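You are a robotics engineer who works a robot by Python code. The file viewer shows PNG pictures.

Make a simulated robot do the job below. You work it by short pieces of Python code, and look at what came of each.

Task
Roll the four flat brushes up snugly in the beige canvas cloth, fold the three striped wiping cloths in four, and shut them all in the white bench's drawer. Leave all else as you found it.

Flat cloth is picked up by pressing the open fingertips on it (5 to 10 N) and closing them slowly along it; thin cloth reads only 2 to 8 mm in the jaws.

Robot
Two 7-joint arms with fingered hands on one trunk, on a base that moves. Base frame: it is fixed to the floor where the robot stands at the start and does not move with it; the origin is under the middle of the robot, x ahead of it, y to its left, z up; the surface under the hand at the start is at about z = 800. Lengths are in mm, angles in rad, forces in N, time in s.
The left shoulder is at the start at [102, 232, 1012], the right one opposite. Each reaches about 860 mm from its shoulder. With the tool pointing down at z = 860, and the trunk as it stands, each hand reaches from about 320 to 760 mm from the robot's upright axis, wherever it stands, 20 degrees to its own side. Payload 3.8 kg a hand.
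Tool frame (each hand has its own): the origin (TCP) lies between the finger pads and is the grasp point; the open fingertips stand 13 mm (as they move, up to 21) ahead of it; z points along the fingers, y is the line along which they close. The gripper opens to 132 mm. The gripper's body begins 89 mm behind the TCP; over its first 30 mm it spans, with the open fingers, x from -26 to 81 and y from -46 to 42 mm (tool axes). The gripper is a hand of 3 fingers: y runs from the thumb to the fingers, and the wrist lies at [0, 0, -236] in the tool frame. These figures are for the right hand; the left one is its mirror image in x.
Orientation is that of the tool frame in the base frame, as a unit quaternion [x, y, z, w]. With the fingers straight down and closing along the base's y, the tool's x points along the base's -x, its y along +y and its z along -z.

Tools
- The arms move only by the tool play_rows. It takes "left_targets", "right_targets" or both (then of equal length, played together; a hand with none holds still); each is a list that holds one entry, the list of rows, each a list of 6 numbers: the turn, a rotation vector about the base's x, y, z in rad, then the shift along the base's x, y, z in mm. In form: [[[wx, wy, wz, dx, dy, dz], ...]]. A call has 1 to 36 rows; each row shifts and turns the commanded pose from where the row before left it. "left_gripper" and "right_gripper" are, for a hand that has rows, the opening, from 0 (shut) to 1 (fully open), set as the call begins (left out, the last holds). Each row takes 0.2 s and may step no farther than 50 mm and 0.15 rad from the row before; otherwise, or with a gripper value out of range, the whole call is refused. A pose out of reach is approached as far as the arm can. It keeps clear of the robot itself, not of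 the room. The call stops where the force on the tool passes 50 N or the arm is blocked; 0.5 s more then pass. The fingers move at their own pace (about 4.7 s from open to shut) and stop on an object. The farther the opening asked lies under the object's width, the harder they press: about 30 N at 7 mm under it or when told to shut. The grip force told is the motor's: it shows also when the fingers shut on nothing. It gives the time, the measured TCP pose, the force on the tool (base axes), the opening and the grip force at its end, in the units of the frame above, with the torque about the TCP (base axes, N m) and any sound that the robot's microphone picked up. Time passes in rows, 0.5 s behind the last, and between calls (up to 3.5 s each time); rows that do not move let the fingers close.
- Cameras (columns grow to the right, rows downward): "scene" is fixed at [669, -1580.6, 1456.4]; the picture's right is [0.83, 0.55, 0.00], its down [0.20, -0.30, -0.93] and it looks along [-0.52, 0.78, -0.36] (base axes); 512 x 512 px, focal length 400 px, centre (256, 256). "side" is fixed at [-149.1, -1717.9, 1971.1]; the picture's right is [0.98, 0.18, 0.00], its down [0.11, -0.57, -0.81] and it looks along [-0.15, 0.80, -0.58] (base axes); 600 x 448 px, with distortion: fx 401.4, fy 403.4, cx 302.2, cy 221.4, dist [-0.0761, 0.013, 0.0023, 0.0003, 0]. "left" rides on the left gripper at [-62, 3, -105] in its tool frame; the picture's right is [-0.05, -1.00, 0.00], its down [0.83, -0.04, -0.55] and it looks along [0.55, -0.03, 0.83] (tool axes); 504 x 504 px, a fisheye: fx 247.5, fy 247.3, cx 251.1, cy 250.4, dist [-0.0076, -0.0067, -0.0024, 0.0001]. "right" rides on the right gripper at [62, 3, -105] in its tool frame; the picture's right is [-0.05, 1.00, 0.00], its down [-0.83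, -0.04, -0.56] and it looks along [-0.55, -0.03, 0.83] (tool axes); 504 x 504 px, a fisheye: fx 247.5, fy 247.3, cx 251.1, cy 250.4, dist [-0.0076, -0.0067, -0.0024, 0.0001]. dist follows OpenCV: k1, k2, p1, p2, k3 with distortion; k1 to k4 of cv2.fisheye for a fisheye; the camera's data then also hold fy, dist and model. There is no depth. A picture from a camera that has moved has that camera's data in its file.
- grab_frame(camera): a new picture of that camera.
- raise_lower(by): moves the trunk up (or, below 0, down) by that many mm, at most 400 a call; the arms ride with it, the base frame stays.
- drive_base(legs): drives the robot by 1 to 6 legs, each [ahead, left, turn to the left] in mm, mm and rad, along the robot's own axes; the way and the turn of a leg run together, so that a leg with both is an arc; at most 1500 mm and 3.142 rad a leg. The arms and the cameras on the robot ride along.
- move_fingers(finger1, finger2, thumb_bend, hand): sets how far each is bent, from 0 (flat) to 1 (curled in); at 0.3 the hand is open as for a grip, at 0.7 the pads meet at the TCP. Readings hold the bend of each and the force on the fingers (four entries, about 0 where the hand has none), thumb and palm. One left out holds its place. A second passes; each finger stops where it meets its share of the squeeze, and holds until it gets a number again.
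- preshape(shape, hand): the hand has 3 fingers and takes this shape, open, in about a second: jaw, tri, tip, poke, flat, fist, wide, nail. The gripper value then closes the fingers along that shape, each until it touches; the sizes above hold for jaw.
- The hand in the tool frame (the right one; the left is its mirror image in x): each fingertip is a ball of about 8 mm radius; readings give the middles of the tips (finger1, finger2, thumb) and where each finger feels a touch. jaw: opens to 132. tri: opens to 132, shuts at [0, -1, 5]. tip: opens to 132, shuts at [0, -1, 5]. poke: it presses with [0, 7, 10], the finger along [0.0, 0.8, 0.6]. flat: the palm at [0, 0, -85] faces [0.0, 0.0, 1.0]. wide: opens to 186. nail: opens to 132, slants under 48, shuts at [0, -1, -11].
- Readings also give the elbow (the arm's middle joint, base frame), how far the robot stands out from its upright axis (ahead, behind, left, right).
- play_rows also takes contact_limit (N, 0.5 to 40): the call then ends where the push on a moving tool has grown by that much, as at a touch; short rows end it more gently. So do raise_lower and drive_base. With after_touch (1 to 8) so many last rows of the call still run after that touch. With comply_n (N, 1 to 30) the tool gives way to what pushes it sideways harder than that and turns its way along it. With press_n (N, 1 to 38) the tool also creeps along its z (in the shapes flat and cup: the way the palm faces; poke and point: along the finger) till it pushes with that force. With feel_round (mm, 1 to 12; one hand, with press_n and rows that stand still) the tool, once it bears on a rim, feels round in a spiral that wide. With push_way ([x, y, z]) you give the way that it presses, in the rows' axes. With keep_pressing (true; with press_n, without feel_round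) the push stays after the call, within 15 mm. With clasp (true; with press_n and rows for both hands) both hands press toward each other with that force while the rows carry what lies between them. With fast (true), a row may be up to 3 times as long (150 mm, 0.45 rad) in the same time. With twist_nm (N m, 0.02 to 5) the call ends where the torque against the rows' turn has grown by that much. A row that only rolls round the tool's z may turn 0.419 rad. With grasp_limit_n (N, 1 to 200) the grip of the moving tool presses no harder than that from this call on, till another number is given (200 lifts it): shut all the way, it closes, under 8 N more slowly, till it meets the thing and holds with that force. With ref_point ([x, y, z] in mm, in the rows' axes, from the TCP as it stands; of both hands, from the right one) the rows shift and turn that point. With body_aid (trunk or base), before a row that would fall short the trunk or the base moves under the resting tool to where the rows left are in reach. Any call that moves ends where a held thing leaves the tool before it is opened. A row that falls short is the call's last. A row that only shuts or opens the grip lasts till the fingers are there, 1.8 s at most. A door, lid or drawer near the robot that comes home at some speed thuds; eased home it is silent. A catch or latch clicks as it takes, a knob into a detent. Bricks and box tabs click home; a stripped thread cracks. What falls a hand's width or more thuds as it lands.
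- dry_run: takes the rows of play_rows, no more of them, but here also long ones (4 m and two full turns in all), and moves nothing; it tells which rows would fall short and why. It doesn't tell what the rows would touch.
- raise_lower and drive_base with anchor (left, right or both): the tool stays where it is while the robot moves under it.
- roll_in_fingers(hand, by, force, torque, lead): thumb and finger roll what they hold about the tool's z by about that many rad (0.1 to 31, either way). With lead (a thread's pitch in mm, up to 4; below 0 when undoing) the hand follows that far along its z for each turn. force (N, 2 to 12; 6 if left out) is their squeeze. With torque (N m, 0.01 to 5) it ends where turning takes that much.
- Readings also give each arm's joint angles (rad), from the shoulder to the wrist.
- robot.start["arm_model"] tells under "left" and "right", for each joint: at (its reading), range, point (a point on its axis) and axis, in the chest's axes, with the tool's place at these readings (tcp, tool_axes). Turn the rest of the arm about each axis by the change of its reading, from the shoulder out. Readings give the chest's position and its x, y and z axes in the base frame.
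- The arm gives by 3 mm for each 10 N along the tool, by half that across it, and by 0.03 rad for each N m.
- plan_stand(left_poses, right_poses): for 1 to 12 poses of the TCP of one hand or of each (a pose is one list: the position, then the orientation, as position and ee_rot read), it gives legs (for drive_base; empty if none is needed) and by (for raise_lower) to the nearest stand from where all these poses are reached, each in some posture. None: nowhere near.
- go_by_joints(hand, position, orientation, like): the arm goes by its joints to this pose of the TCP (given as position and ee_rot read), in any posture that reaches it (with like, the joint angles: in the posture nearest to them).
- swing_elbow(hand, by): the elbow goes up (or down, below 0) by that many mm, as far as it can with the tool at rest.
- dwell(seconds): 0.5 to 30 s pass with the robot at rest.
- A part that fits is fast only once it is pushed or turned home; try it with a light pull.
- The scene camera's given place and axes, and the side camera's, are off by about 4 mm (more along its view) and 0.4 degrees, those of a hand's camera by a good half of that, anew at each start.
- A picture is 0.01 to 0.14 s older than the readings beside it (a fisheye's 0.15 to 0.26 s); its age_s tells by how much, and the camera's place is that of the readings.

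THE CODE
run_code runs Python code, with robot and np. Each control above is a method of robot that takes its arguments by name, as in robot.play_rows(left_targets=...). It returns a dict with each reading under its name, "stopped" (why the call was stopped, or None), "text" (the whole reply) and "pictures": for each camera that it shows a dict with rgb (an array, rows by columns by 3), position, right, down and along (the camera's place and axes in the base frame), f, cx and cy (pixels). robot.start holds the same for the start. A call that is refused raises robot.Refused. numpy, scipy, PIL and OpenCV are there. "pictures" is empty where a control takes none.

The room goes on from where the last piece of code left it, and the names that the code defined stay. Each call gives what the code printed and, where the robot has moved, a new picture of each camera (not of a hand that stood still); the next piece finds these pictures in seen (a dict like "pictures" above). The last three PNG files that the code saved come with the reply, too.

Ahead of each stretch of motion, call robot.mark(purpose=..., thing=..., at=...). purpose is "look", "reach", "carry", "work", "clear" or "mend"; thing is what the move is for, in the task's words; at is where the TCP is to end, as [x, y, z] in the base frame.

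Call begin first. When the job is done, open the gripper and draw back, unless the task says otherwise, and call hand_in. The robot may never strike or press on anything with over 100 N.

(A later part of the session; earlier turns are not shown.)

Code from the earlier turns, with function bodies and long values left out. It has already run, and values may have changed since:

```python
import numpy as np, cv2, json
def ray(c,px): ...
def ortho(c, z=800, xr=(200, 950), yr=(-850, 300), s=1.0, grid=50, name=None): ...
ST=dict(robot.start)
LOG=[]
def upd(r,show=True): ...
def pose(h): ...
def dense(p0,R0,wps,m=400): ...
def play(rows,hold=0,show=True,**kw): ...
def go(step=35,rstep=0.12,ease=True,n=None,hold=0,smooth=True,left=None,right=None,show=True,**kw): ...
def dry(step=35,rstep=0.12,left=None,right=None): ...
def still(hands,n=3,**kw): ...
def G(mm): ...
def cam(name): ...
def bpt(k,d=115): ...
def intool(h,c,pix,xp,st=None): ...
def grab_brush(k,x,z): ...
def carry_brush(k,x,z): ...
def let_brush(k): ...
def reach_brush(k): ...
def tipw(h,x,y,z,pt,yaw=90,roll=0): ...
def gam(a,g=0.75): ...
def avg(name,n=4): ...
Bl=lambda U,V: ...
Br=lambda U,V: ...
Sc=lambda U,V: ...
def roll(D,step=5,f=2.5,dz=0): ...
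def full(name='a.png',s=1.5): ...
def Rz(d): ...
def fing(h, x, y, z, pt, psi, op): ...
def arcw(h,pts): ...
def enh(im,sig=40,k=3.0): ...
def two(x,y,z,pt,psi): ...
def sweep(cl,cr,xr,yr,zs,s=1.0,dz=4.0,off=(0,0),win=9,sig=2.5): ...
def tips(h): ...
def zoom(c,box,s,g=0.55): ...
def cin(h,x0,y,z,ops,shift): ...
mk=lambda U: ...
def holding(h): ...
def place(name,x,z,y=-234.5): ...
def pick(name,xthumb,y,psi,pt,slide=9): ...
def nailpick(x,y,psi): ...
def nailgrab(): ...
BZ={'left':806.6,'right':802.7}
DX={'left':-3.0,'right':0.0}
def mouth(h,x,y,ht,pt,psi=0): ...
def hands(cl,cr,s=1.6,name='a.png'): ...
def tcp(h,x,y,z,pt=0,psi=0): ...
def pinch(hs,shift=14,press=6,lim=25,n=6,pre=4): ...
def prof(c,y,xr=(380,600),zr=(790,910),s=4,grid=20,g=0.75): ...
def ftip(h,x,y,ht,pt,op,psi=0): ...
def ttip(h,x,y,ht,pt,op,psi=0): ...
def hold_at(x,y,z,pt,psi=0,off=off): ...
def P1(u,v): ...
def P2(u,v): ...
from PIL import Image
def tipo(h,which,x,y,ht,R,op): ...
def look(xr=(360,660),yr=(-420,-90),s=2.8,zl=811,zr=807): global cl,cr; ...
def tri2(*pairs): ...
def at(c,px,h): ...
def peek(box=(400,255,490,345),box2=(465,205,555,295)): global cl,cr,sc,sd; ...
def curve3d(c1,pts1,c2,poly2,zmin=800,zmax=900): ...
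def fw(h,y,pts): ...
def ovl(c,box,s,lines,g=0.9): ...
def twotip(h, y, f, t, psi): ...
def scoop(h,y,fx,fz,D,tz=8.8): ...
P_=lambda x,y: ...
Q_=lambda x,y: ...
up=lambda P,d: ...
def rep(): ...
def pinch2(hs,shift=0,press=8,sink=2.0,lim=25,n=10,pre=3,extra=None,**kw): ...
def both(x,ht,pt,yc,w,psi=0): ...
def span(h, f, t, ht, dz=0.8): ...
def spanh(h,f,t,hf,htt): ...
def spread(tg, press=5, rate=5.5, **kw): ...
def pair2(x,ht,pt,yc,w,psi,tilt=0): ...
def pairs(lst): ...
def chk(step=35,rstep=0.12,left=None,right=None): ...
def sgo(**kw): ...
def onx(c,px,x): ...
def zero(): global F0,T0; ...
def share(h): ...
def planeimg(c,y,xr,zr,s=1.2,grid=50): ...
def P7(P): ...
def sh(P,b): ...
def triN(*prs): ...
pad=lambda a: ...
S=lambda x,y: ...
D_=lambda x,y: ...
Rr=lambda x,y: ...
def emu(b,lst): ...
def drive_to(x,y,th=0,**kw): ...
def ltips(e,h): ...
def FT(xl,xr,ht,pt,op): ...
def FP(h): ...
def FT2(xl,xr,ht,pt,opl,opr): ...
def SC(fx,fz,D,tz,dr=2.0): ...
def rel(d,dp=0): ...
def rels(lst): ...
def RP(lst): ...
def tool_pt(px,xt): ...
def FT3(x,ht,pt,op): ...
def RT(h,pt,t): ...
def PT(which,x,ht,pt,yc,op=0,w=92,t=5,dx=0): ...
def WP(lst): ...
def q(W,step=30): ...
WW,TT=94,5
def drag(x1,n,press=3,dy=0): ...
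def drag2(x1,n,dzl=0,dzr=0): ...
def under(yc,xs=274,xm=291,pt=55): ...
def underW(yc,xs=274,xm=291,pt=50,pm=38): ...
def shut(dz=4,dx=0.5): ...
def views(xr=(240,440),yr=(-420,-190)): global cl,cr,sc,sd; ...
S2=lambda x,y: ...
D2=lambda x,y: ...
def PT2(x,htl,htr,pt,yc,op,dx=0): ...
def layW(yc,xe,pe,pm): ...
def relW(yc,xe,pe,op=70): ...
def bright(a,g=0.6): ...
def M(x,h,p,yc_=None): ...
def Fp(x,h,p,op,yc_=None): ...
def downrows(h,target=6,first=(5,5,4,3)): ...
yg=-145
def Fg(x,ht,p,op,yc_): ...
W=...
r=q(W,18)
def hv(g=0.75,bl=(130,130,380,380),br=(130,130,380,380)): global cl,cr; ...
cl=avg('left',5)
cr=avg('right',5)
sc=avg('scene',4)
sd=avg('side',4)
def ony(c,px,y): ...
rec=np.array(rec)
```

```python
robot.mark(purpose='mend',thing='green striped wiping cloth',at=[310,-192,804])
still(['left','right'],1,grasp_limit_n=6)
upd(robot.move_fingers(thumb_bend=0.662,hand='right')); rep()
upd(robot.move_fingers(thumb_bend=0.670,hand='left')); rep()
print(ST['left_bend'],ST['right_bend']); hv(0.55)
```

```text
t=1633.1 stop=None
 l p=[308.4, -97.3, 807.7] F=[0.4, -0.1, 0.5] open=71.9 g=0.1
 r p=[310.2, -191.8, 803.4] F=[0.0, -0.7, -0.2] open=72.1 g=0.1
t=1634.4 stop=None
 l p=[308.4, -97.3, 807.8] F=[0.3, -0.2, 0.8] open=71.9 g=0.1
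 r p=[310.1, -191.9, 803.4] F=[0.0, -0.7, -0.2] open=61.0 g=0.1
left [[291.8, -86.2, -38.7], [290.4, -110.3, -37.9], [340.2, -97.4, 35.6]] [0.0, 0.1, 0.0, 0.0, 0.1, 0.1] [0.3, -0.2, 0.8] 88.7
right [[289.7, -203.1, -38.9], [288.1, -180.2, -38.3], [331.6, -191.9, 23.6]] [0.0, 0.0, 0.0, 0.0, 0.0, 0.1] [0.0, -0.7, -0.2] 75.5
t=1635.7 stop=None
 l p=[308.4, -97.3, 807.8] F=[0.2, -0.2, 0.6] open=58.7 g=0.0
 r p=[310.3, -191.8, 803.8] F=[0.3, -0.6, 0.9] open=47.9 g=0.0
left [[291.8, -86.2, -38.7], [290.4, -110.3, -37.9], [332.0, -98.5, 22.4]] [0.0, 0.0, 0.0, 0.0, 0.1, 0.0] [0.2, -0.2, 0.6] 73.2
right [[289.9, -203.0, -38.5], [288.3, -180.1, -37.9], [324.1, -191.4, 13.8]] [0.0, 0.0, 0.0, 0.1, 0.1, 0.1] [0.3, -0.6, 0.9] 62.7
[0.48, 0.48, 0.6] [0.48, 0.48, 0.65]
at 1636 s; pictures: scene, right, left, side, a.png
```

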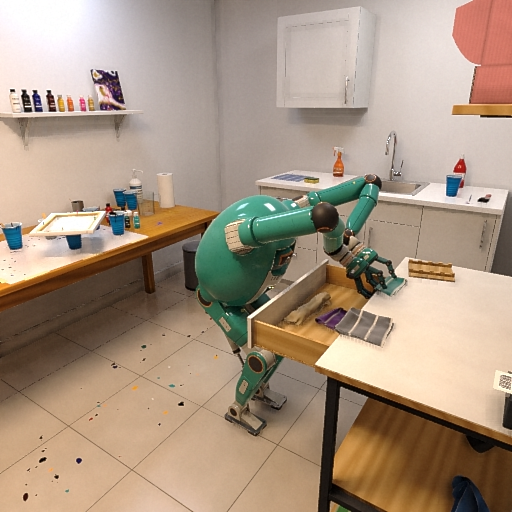

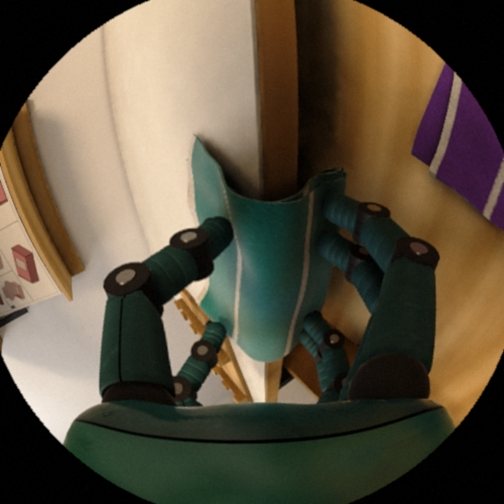

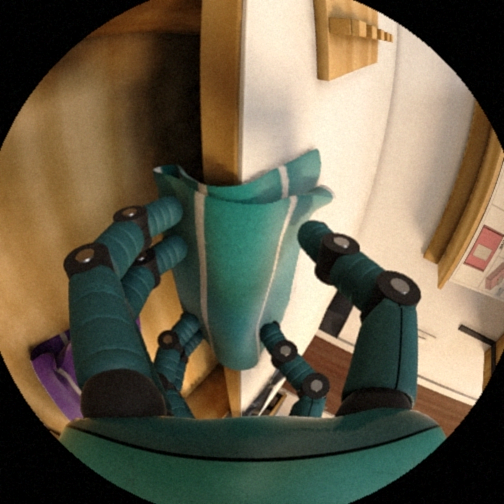

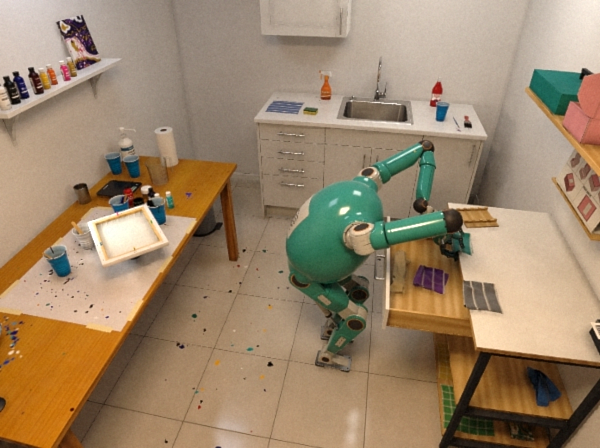

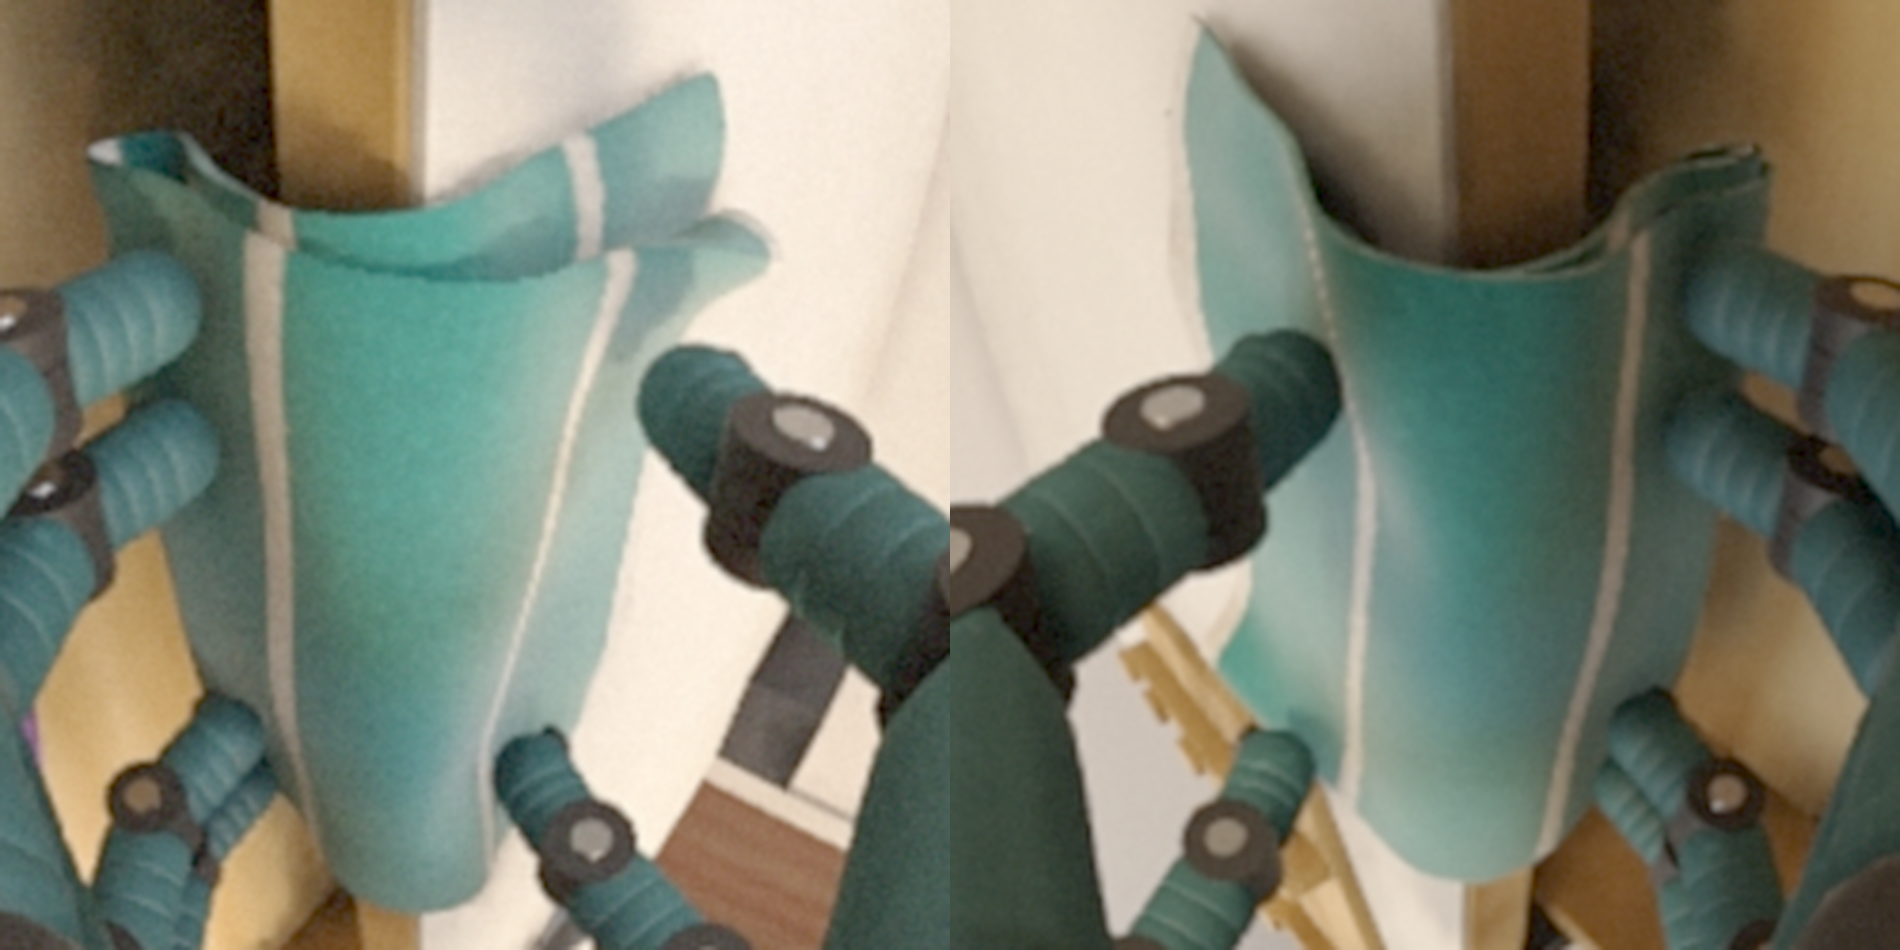

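```python
upd(robot.dwell(seconds=0.8)); rep(); print(ST['left_bend'],ST['right_bend'],ST['left_grasp_force'],ST['right_grasp_force'])
```

```text
t=1636.5 stop=None
 l p=[308.4, -97.3, 807.8] F=[0.1, -0.3, 0.6] open=47.3 g=0.0
 r p=[310.2, -191.9, 803.7] F=[0.5, -0.6, 0.9] open=47.9 g=0.0
left [[291.8, -86.2, -38.7], [290.4, -110.3, -37.9], [325.3, -97.3, 12.7]] [0.1, 0.0, 0.0, 0.0, 0.0, 0.0] [0.1, -0.3, 0.6] 61.4
right [[289.8, -203.1, -38.6], [288.2, -180.2, -38.0], [324.0, -191.5, 13.7]] [0.0, 0.0, 0.0, 0.0, 0.1, 0.0] [0.5, -0.6, 0.9] 62.7
[0.48, 0.48, 0.66] [0.48, 0.48, 0.65] 0.0 0.0
at 1637 s; pictures: scene, left, side
```

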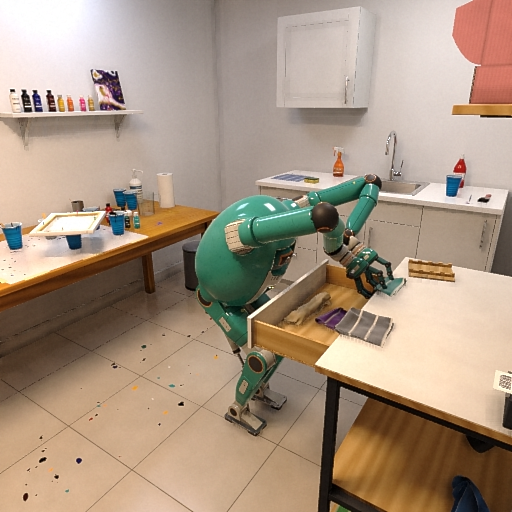

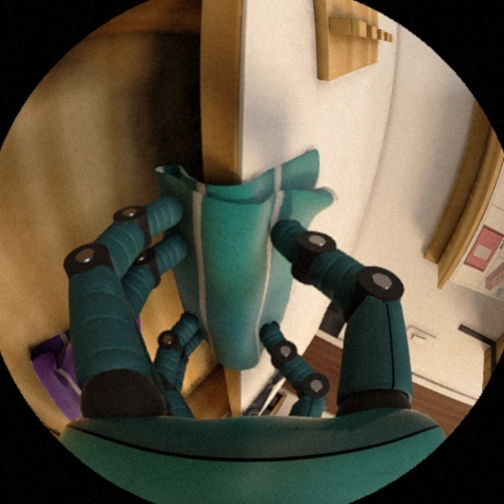

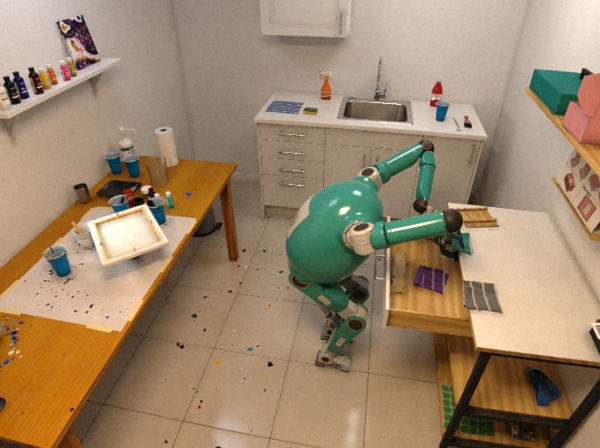

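```python
rl=np.zeros((3,6)); rl[:,5]=-4.0/3; rr=np.zeros((3,6)); rr[:,5]=-1.8/3
play({'left':rl,'right':rr}); rep(); print(ST['left_bend'],ST['right_bend'])
```

```text
t=1637.5 stop=None
 l p=[308.4, -97.5, 805.9] F=[-0.8, 0.7, 4.8] open=46.2 g=0.0
 r p=[310.0, -191.8, 803.2] F=[0.6, -0.7, 1.8] open=48.3 g=0.0
left [[292.0, -86.4, -40.7], [290.6, -110.5, -39.9], [324.7, -97.5, 9.9]] [0.0, 0.1, 0.0, 0.0, 0.0, 0.0] [-0.8, 0.7, 4.8] 60.3
right [[289.6, -202.9, -39.2], [288.1, -180.0, -38.5], [323.8, -191.5, 13.2]] [0.0, 0.0, 0.0, 0.1, 0.1, 0.1] [0.6, -0.7, 1.8] 62.7
[0.48, 0.48, 0.66] [0.48, 0.48, 0.65]
at 1637 s; pictures: scene, side
```

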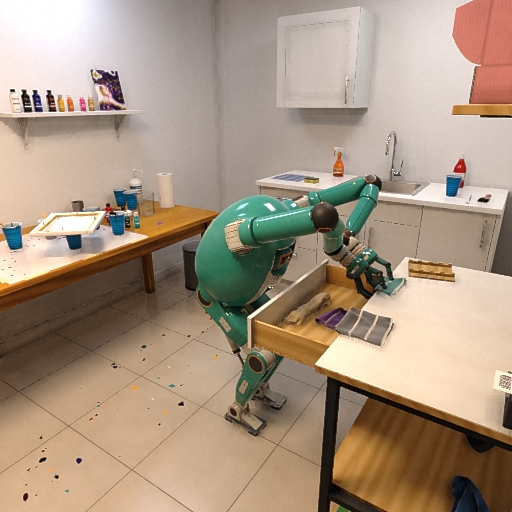

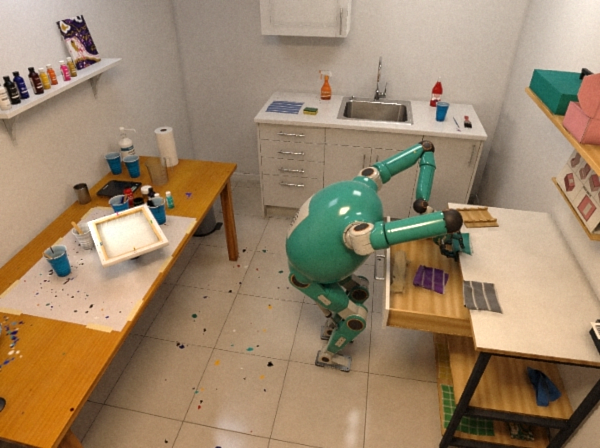

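```python
upd(robot.move_fingers(finger1=0.28,finger2=0.28,hand='right'),False)
upd(robot.move_fingers(finger1=0.28,finger2=0.28,hand='left'),False)
upd(robot.dwell(seconds=0.8)); rep(); print(ST['left_bend'],ST['right_bend']); hv(0.55,(90,130,380,380),(130,130,420,380))
```

```text
t=1640.5 stop=None
 l p=[308.3, -97.5, 805.8] F=[-0.8, 0.8, 4.6] open=54.7 g=0.1
 r p=[309.7, -191.8, 802.8] F=[0.6, -0.7, 2.3] open=67.3 g=0.1
left [[285.8, -86.3, -47.3], [284.8, -109.4, -50.2], [324.6, -97.5, 9.8]] [0.1, 0.0, 0.0, 0.0, 0.0, 0.1] [-0.8, 0.8, 4.6] 70.5
right [[280.1, -202.2, -56.5], [284.6, -179.1, -44.0], [323.4, -191.5, 11.8]] [0.1, 0.0, 0.1, 0.1, 0.2, 0.0] [0.6, -0.7, 2.3] 74.3
[0.43, 0.41, 0.66] [0.36, 0.44, 0.65]
at 1640 s; pictures: scene, right, left, side
```

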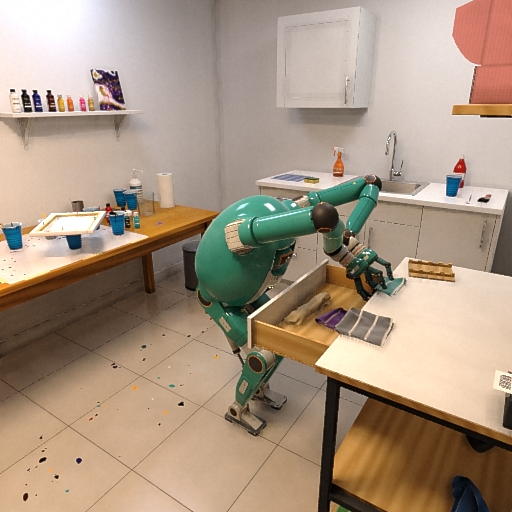

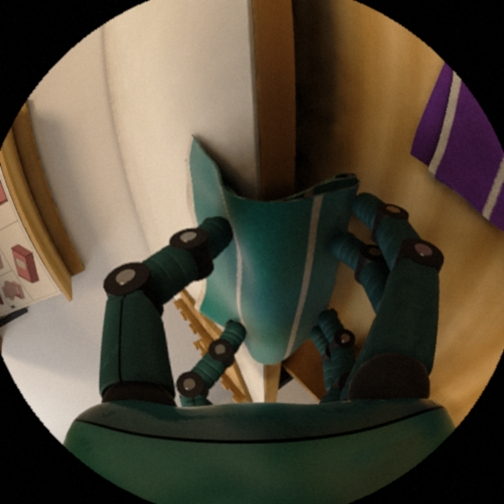

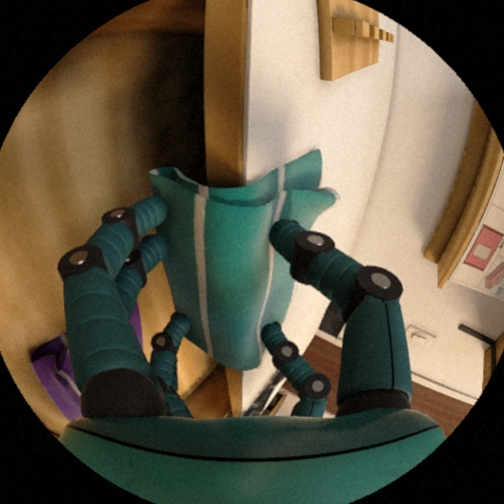

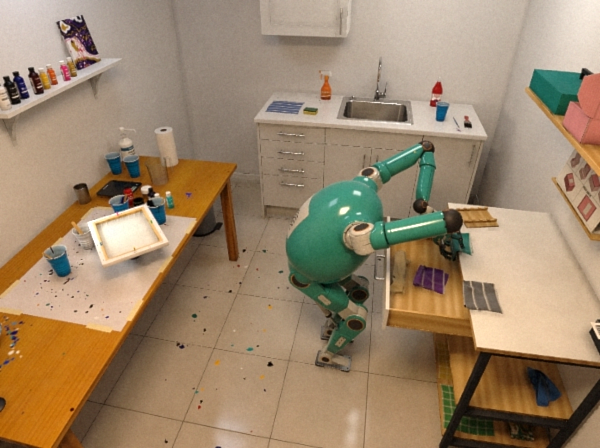

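```python
upd(robot.dwell(seconds=2.0)); rep(); print(ST['left_bend'],ST['right_bend']); print(ST['text'][:1500]); hv(0.55,(100,130,350,380),(160,130,410,380))
```

```text
t=1642.5 stop=None
 l p=[308.3, -97.5, 805.8] F=[-0.6, 0.9, 4.5] open=54.7 g=0.1
 r p=[309.8, -191.8, 802.8] F=[0.7, -0.7, 2.1] open=80.2 g=0.1
left [[285.8, -86.3, -47.3], [276.5, -110.5, -60.1], [324.6, -97.5, 9.8]] [0.1, 0.1, 0.0, 0.0, 0.0, 0.1] [-0.6, 0.9, 4.5] 77.0
right [[271.1, -203.3, -66.0], [284.7, -179.1, -43.9], [323.5, -191.5, 11.8]] [0.1, 0.0, 0.0, 0.1, 0.0, 0.0] [0.7, -0.7, 2.1] 80.8
[0.43, 0.33, 0.66] [0.28, 0.44, 0.65]
clock: 1642.5
left_position: [308.3, -97.5, 805.8]
left_ee_rot: [-0.613, 0.639, -0.355, 0.301]
left_force: [-0.6, 0.9, 4.5]
left_mean force: [-0.63, 0.85, 4.57]
left_wrist_torque: [-0.03, 0.04, 0.03]
left_opening: 54.7
left_grasp_force: 0.1
left_shape: fingers
left_bend: [0.43, 0.33, 0.66]
left_finger forces: [0.1, 0.1, 0.0, 0.0, 0.0, 0.1]
left_fingertips: [[-11.8, 52.7, 4.5], [12.3, 68.6, 6.2], [-0.4, -16.3, 4.9]]
left_joint angles: [2.459, 1.173, -2.14, 2.45, -2.751, 1.262, 2.171]
left_elbow: [119.0, 165.8, 1114.0]
right_position: [309.8, -191.8, 802.8]
right_ee_rot: [0.64, -0.611, 0.302, -0.355]
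right_force: [0.7, -0.7, 2.1]
right_mean force: [0.61, -0.67, 2.24]
right_wrist_torque: [0.06, -0.08, 0.07]
right_opening: 80.2
right_grasp_force: 0.1
right_shape: fingers
right_bend: [0.28, 0.44, 0.65]
right_finger forces: [0.1, 0.0, 0.0, 0.1, 0.0, 0.0]
right_fingertips: [[11.8, 76.4, 4.7], [-12.4, 50.5, 5.4], [0.1, -17.4, 4.7]]
right_joint angles: [2.51, 0.541, -1.953, 2.077, 0.744, -1.389, -0.834]
right_elbow: [173.2, -443.8, 1115.9]
trunk travel left (down, up): [-295.0, 187.0]
robot x, y, heading: [-232.7, -239.0, 0.007]
stands out: [570.0, 290.0, 480.0, 300.0]
chest position: [-179.2, -239.6, 996.4]
chest axes: [[0.8403, 0.0034, -0.542], [-0.004, 1.0, 0.0], [0.542, 0.0022, 0.8403]]
at 1642 s; pictures: scene, right, side, a.png
```

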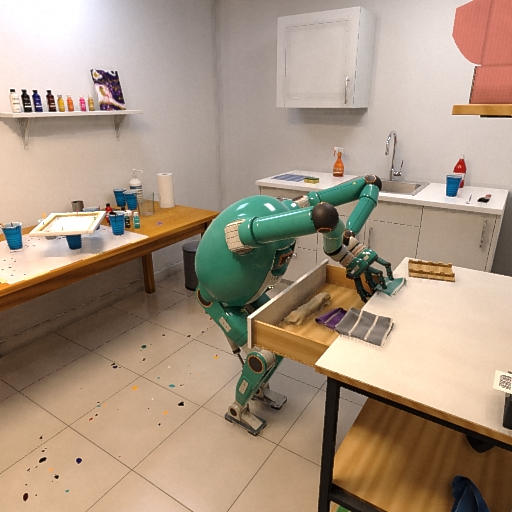

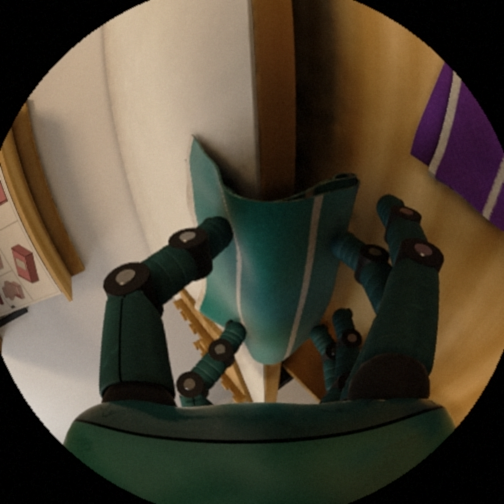

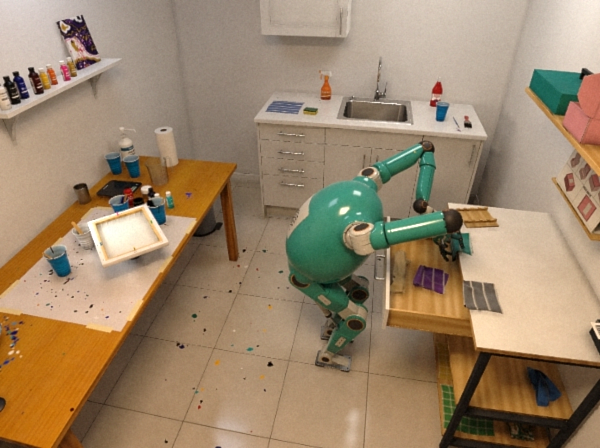

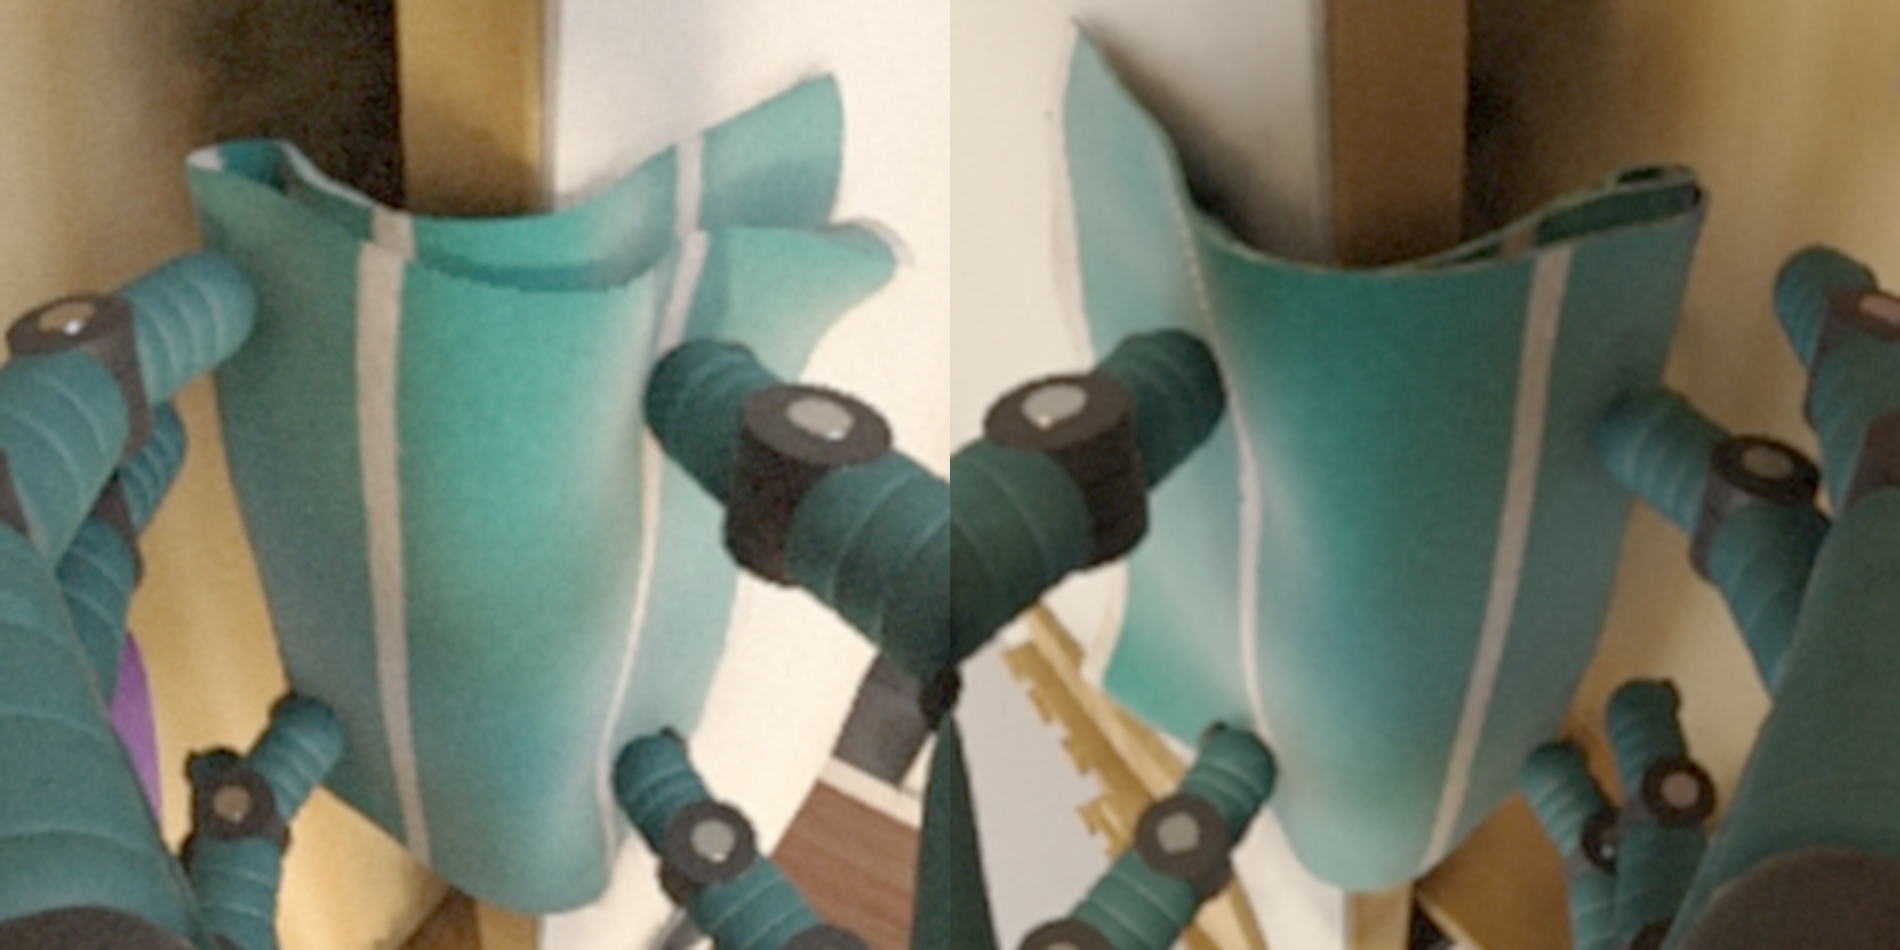

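```python
upd(robot.move_fingers(finger2=0.28,hand='right'),False)
upd(robot.move_fingers(finger1=0.28,hand='left'),False)
upd(robot.dwell(seconds=1.5)); rep(); print(ST['left_bend'],ST['right_bend']); hv(0.55,(100,130,350,380),(160,130,410,380))
```

```text
t=1646.6 stop=None
 l p=[308.4, -97.5, 805.8] F=[-0.4, 0.8, 4.4] open=56.8 g=0.0
 r p=[310.0, -191.7, 803.2] F=[1.0, -0.6, 2.8] open=79.1 g=0.0
left [[286.2, -86.1, -49.0], [270.8, -110.0, -65.0], [324.7, -97.5, 9.8]] [0.0, 0.1, 0.0, 0.0, 0.0, 0.0] [-0.4, 0.8, 4.4] 81.2
right [[271.3, -203.2, -65.6], [271.1, -178.8, -63.5], [322.9, -190.8, 12.0]] [0.0, 0.0, 0.1, 0.0, 0.1, 0.0] [1.0, -0.6, 2.8] 92.4
[0.42, 0.28, 0.66] [0.28, 0.3, 0.65]
at 1647 s; pictures: scene, side, a.png
```

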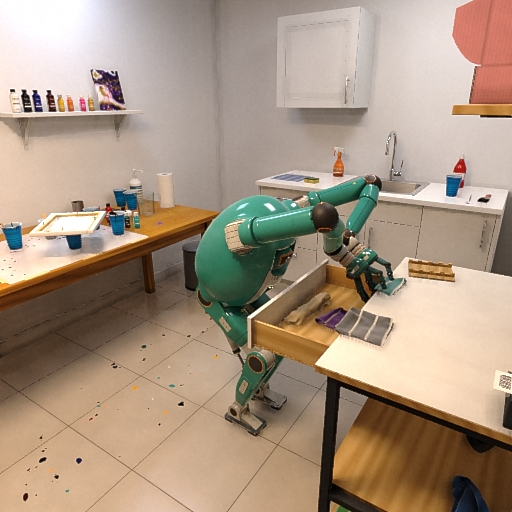

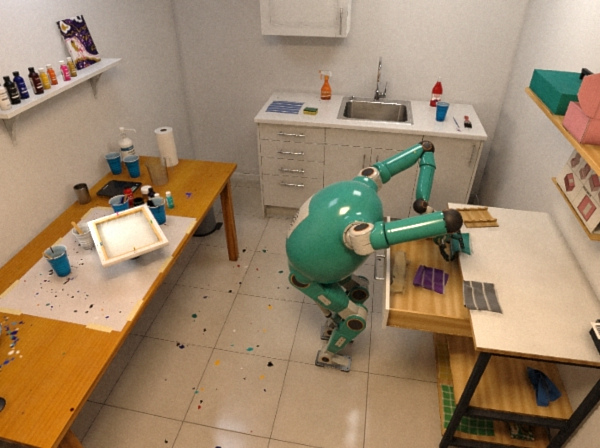

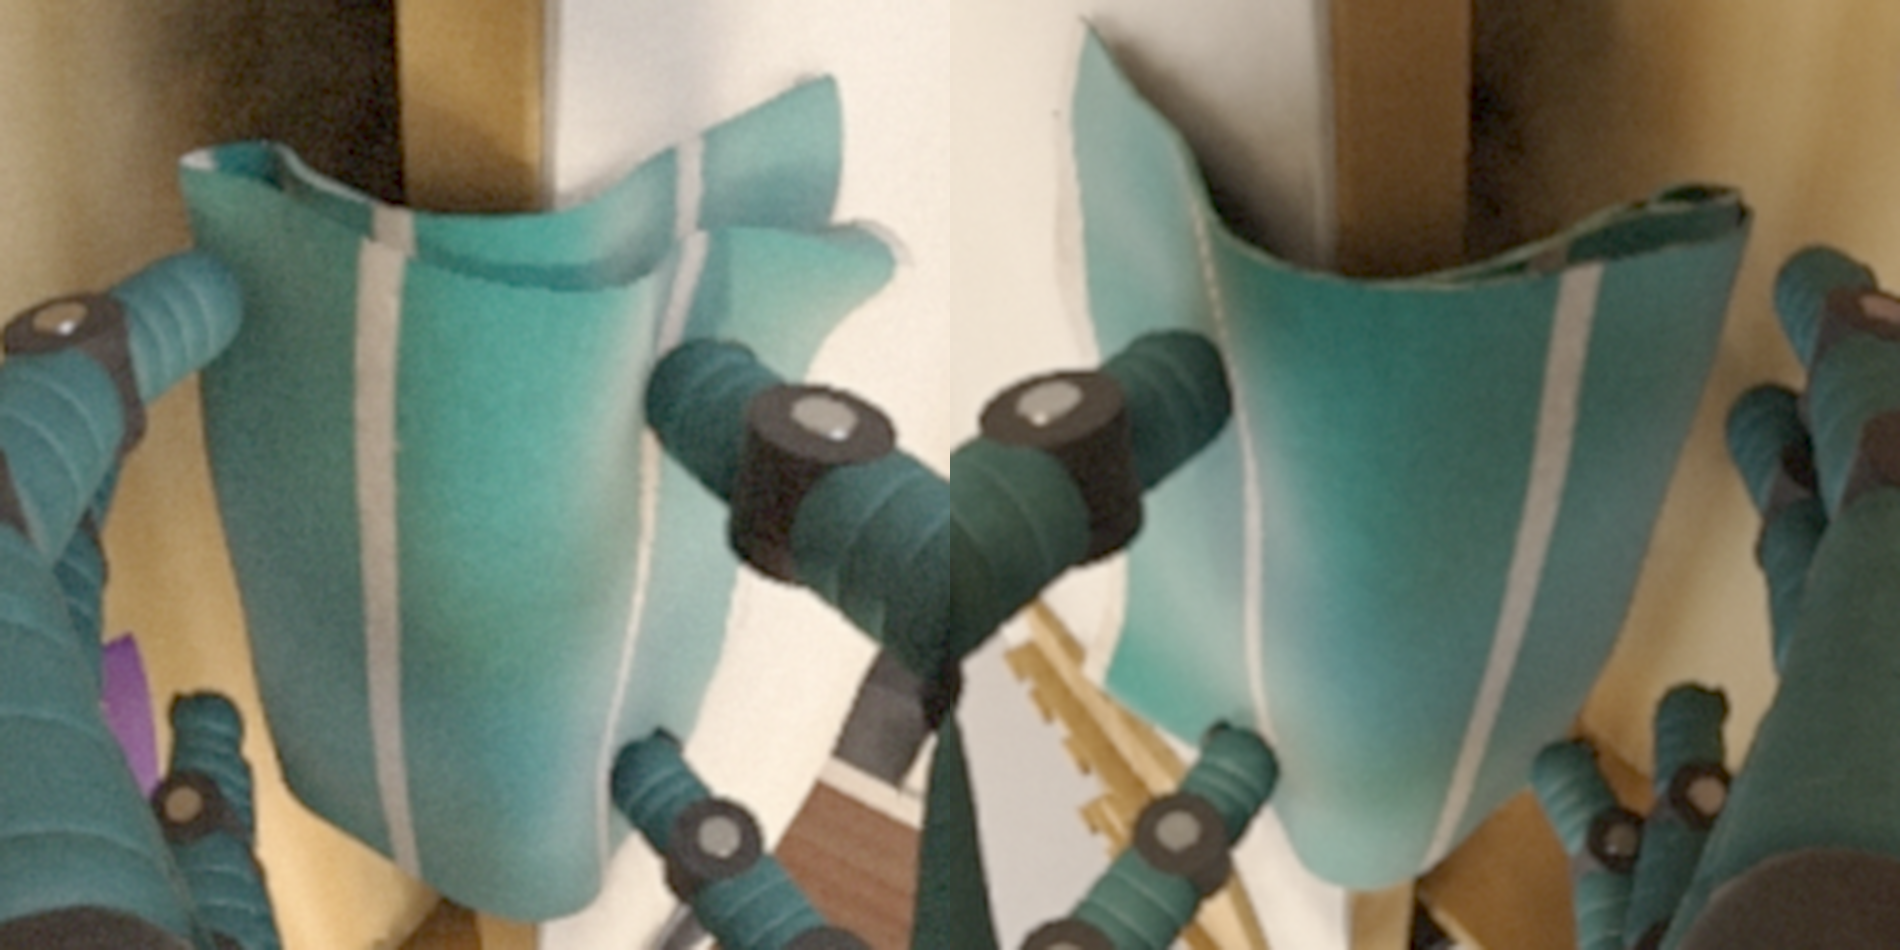

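```python
upd(robot.move_fingers(finger1=0.27,hand='left'),False); print(ST['left_bend'],ST['text'][-400:])
upd(robot.dwell(seconds=1.5)); rep(); print(ST['left_bend'],ST['right_bend']); hv(0.55,(100,130,350,380),(160,130,410,380))
```

```text
[0.4, 0.28, 0.66] , 76.1, 3.5], [-0.5, -16.8, 4.2]]
right_joint angles: [2.512, 0.541, -1.953, 2.077, 0.744, -1.389, -0.834]
right_elbow: [173.2, -443.8, 1115.9]
trunk travel left (down, up): [-295.0, 187.0]
robot x, y, heading: [-232.7, -239.0, 0.007]
stands out: [570.0, 290.0, 480.0, 300.0]
chest position: [-179.2, -239.6, 996.4]
chest axes: [[0.8403, 0.0034, -0.5421], [-0.004, 1.0, 0.0], [0.542, 0.0022, 0.8403]]
t=1649.0 stop=None
 l p=[308.4, -97.5, 805.8] F=[-0.4, 0.9, 4.3] open=59.5 g=0.1
 r p=[310.0, -191.7, 803.3] F=[1.0, -0.6, 2.9] open=79.1 g=0.0
left [[285.0, -86.7, -51.4], [270.8, -110.0, -65.0], [324.7, -97.5, 9.8]] [0.0, 0.1, 0.0, 0.1, 0.1, 0.1] [-0.4, 0.9, 4.3] 82.5
right [[271.3, -203.2, -65.5], [268.9, -180.3, -63.5], [322.9, -190.8, 12.1]] [0.0, 0.1, 0.1, 0.0, 0.0, 0.1] [1.0, -0.6, 2.9] 93.0
[0.4, 0.28, 0.66] [0.28, 0.28, 0.65]
at 1649 s; pictures: scene, side, a.png
```

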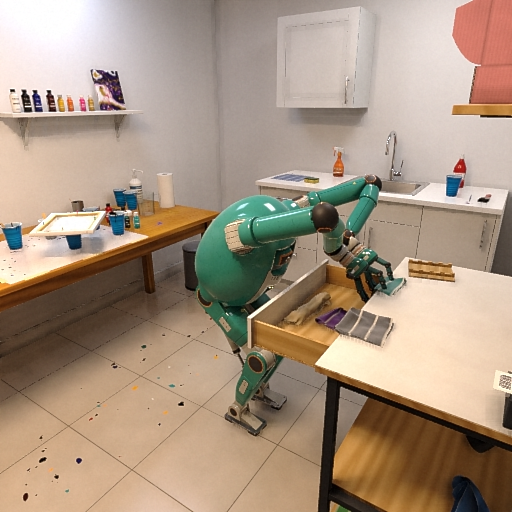

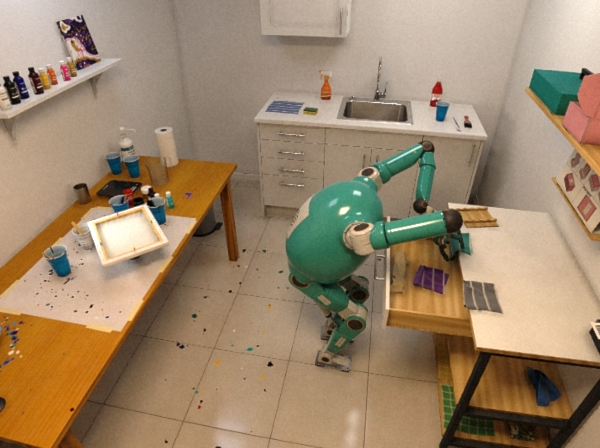

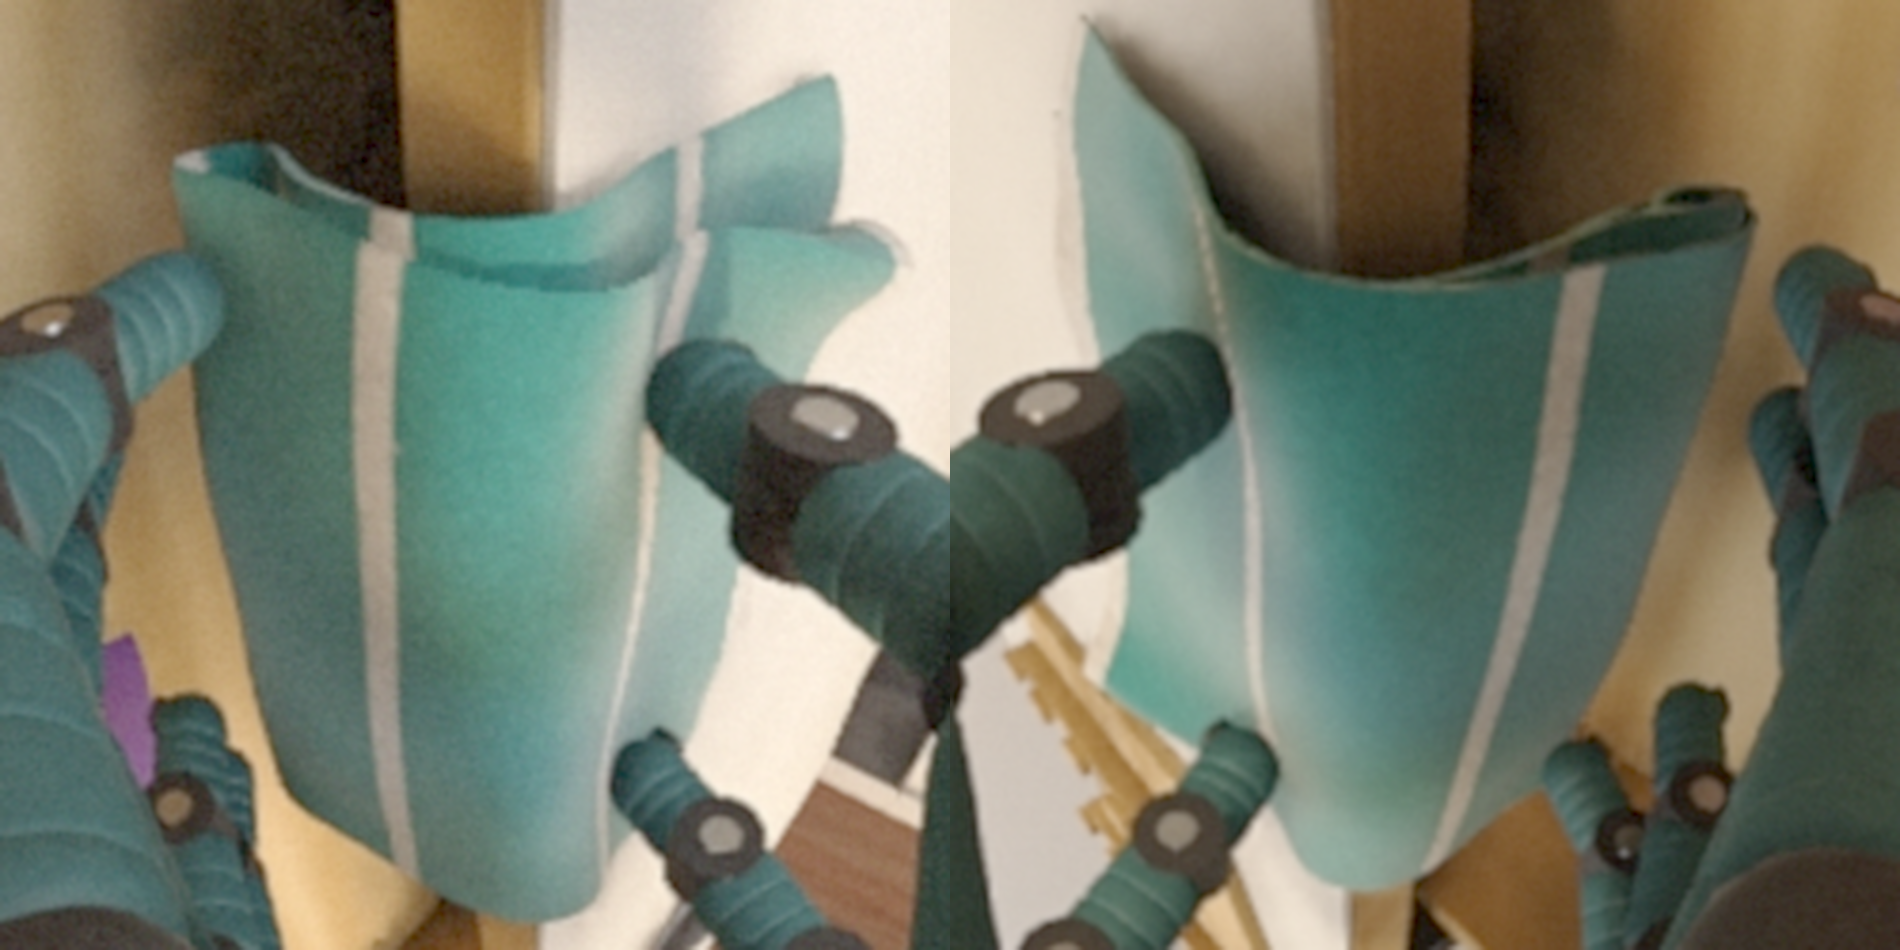

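```python
for i in range(5):
    b0=ST['left_bend'][0]
    upd(robot.move_fingers(finger1=0.28,hand='left'),False); print(ST['left_bend'])
    if b0-ST['left_bend'][0]>0.035 or ST['left_bend'][0]<0.33: break
upd(robot.dwell(seconds=1.0)); rep(); print(ST['left_bend'],ST['right_bend']); hv(0.55,(100,130,350,380),(160,130,410,380))
```

```text
[0.4, 0.28, 0.66]
[0.4, 0.28, 0.66]
[0.4, 0.28, 0.66]
[0.4, 0.28, 0.66]
[0.4, 0.28, 0.66]
t=1654.5 stop=None
 l p=[308.4, -97.5, 805.8] F=[-0.2, 0.7, 4.1] open=59.5 g=0.1
 r p=[310.0, -191.7, 803.3] F=[1.1, -0.6, 2.9] open=79.1 g=0.1
left [[285.0, -86.7, -51.4], [270.8, -110.0, -65.0], [324.7, -97.5, 9.8]] [0.0, 0.0, 0.1, 0.1, 0.0, 0.0] [-0.2, 0.7, 4.1] 82.5
right [[271.3, -203.2, -65.5], [268.9, -180.3, -63.5], [322.9, -190.8, 12.1]] [0.1, 0.1, 0.0, 0.0, 0.0, 0.0] [1.1, -0.6, 2.9] 93.0
[0.4, 0.28, 0.66] [0.28, 0.28, 0.65]
at 1655 s; pictures: scene, side, a.png
```

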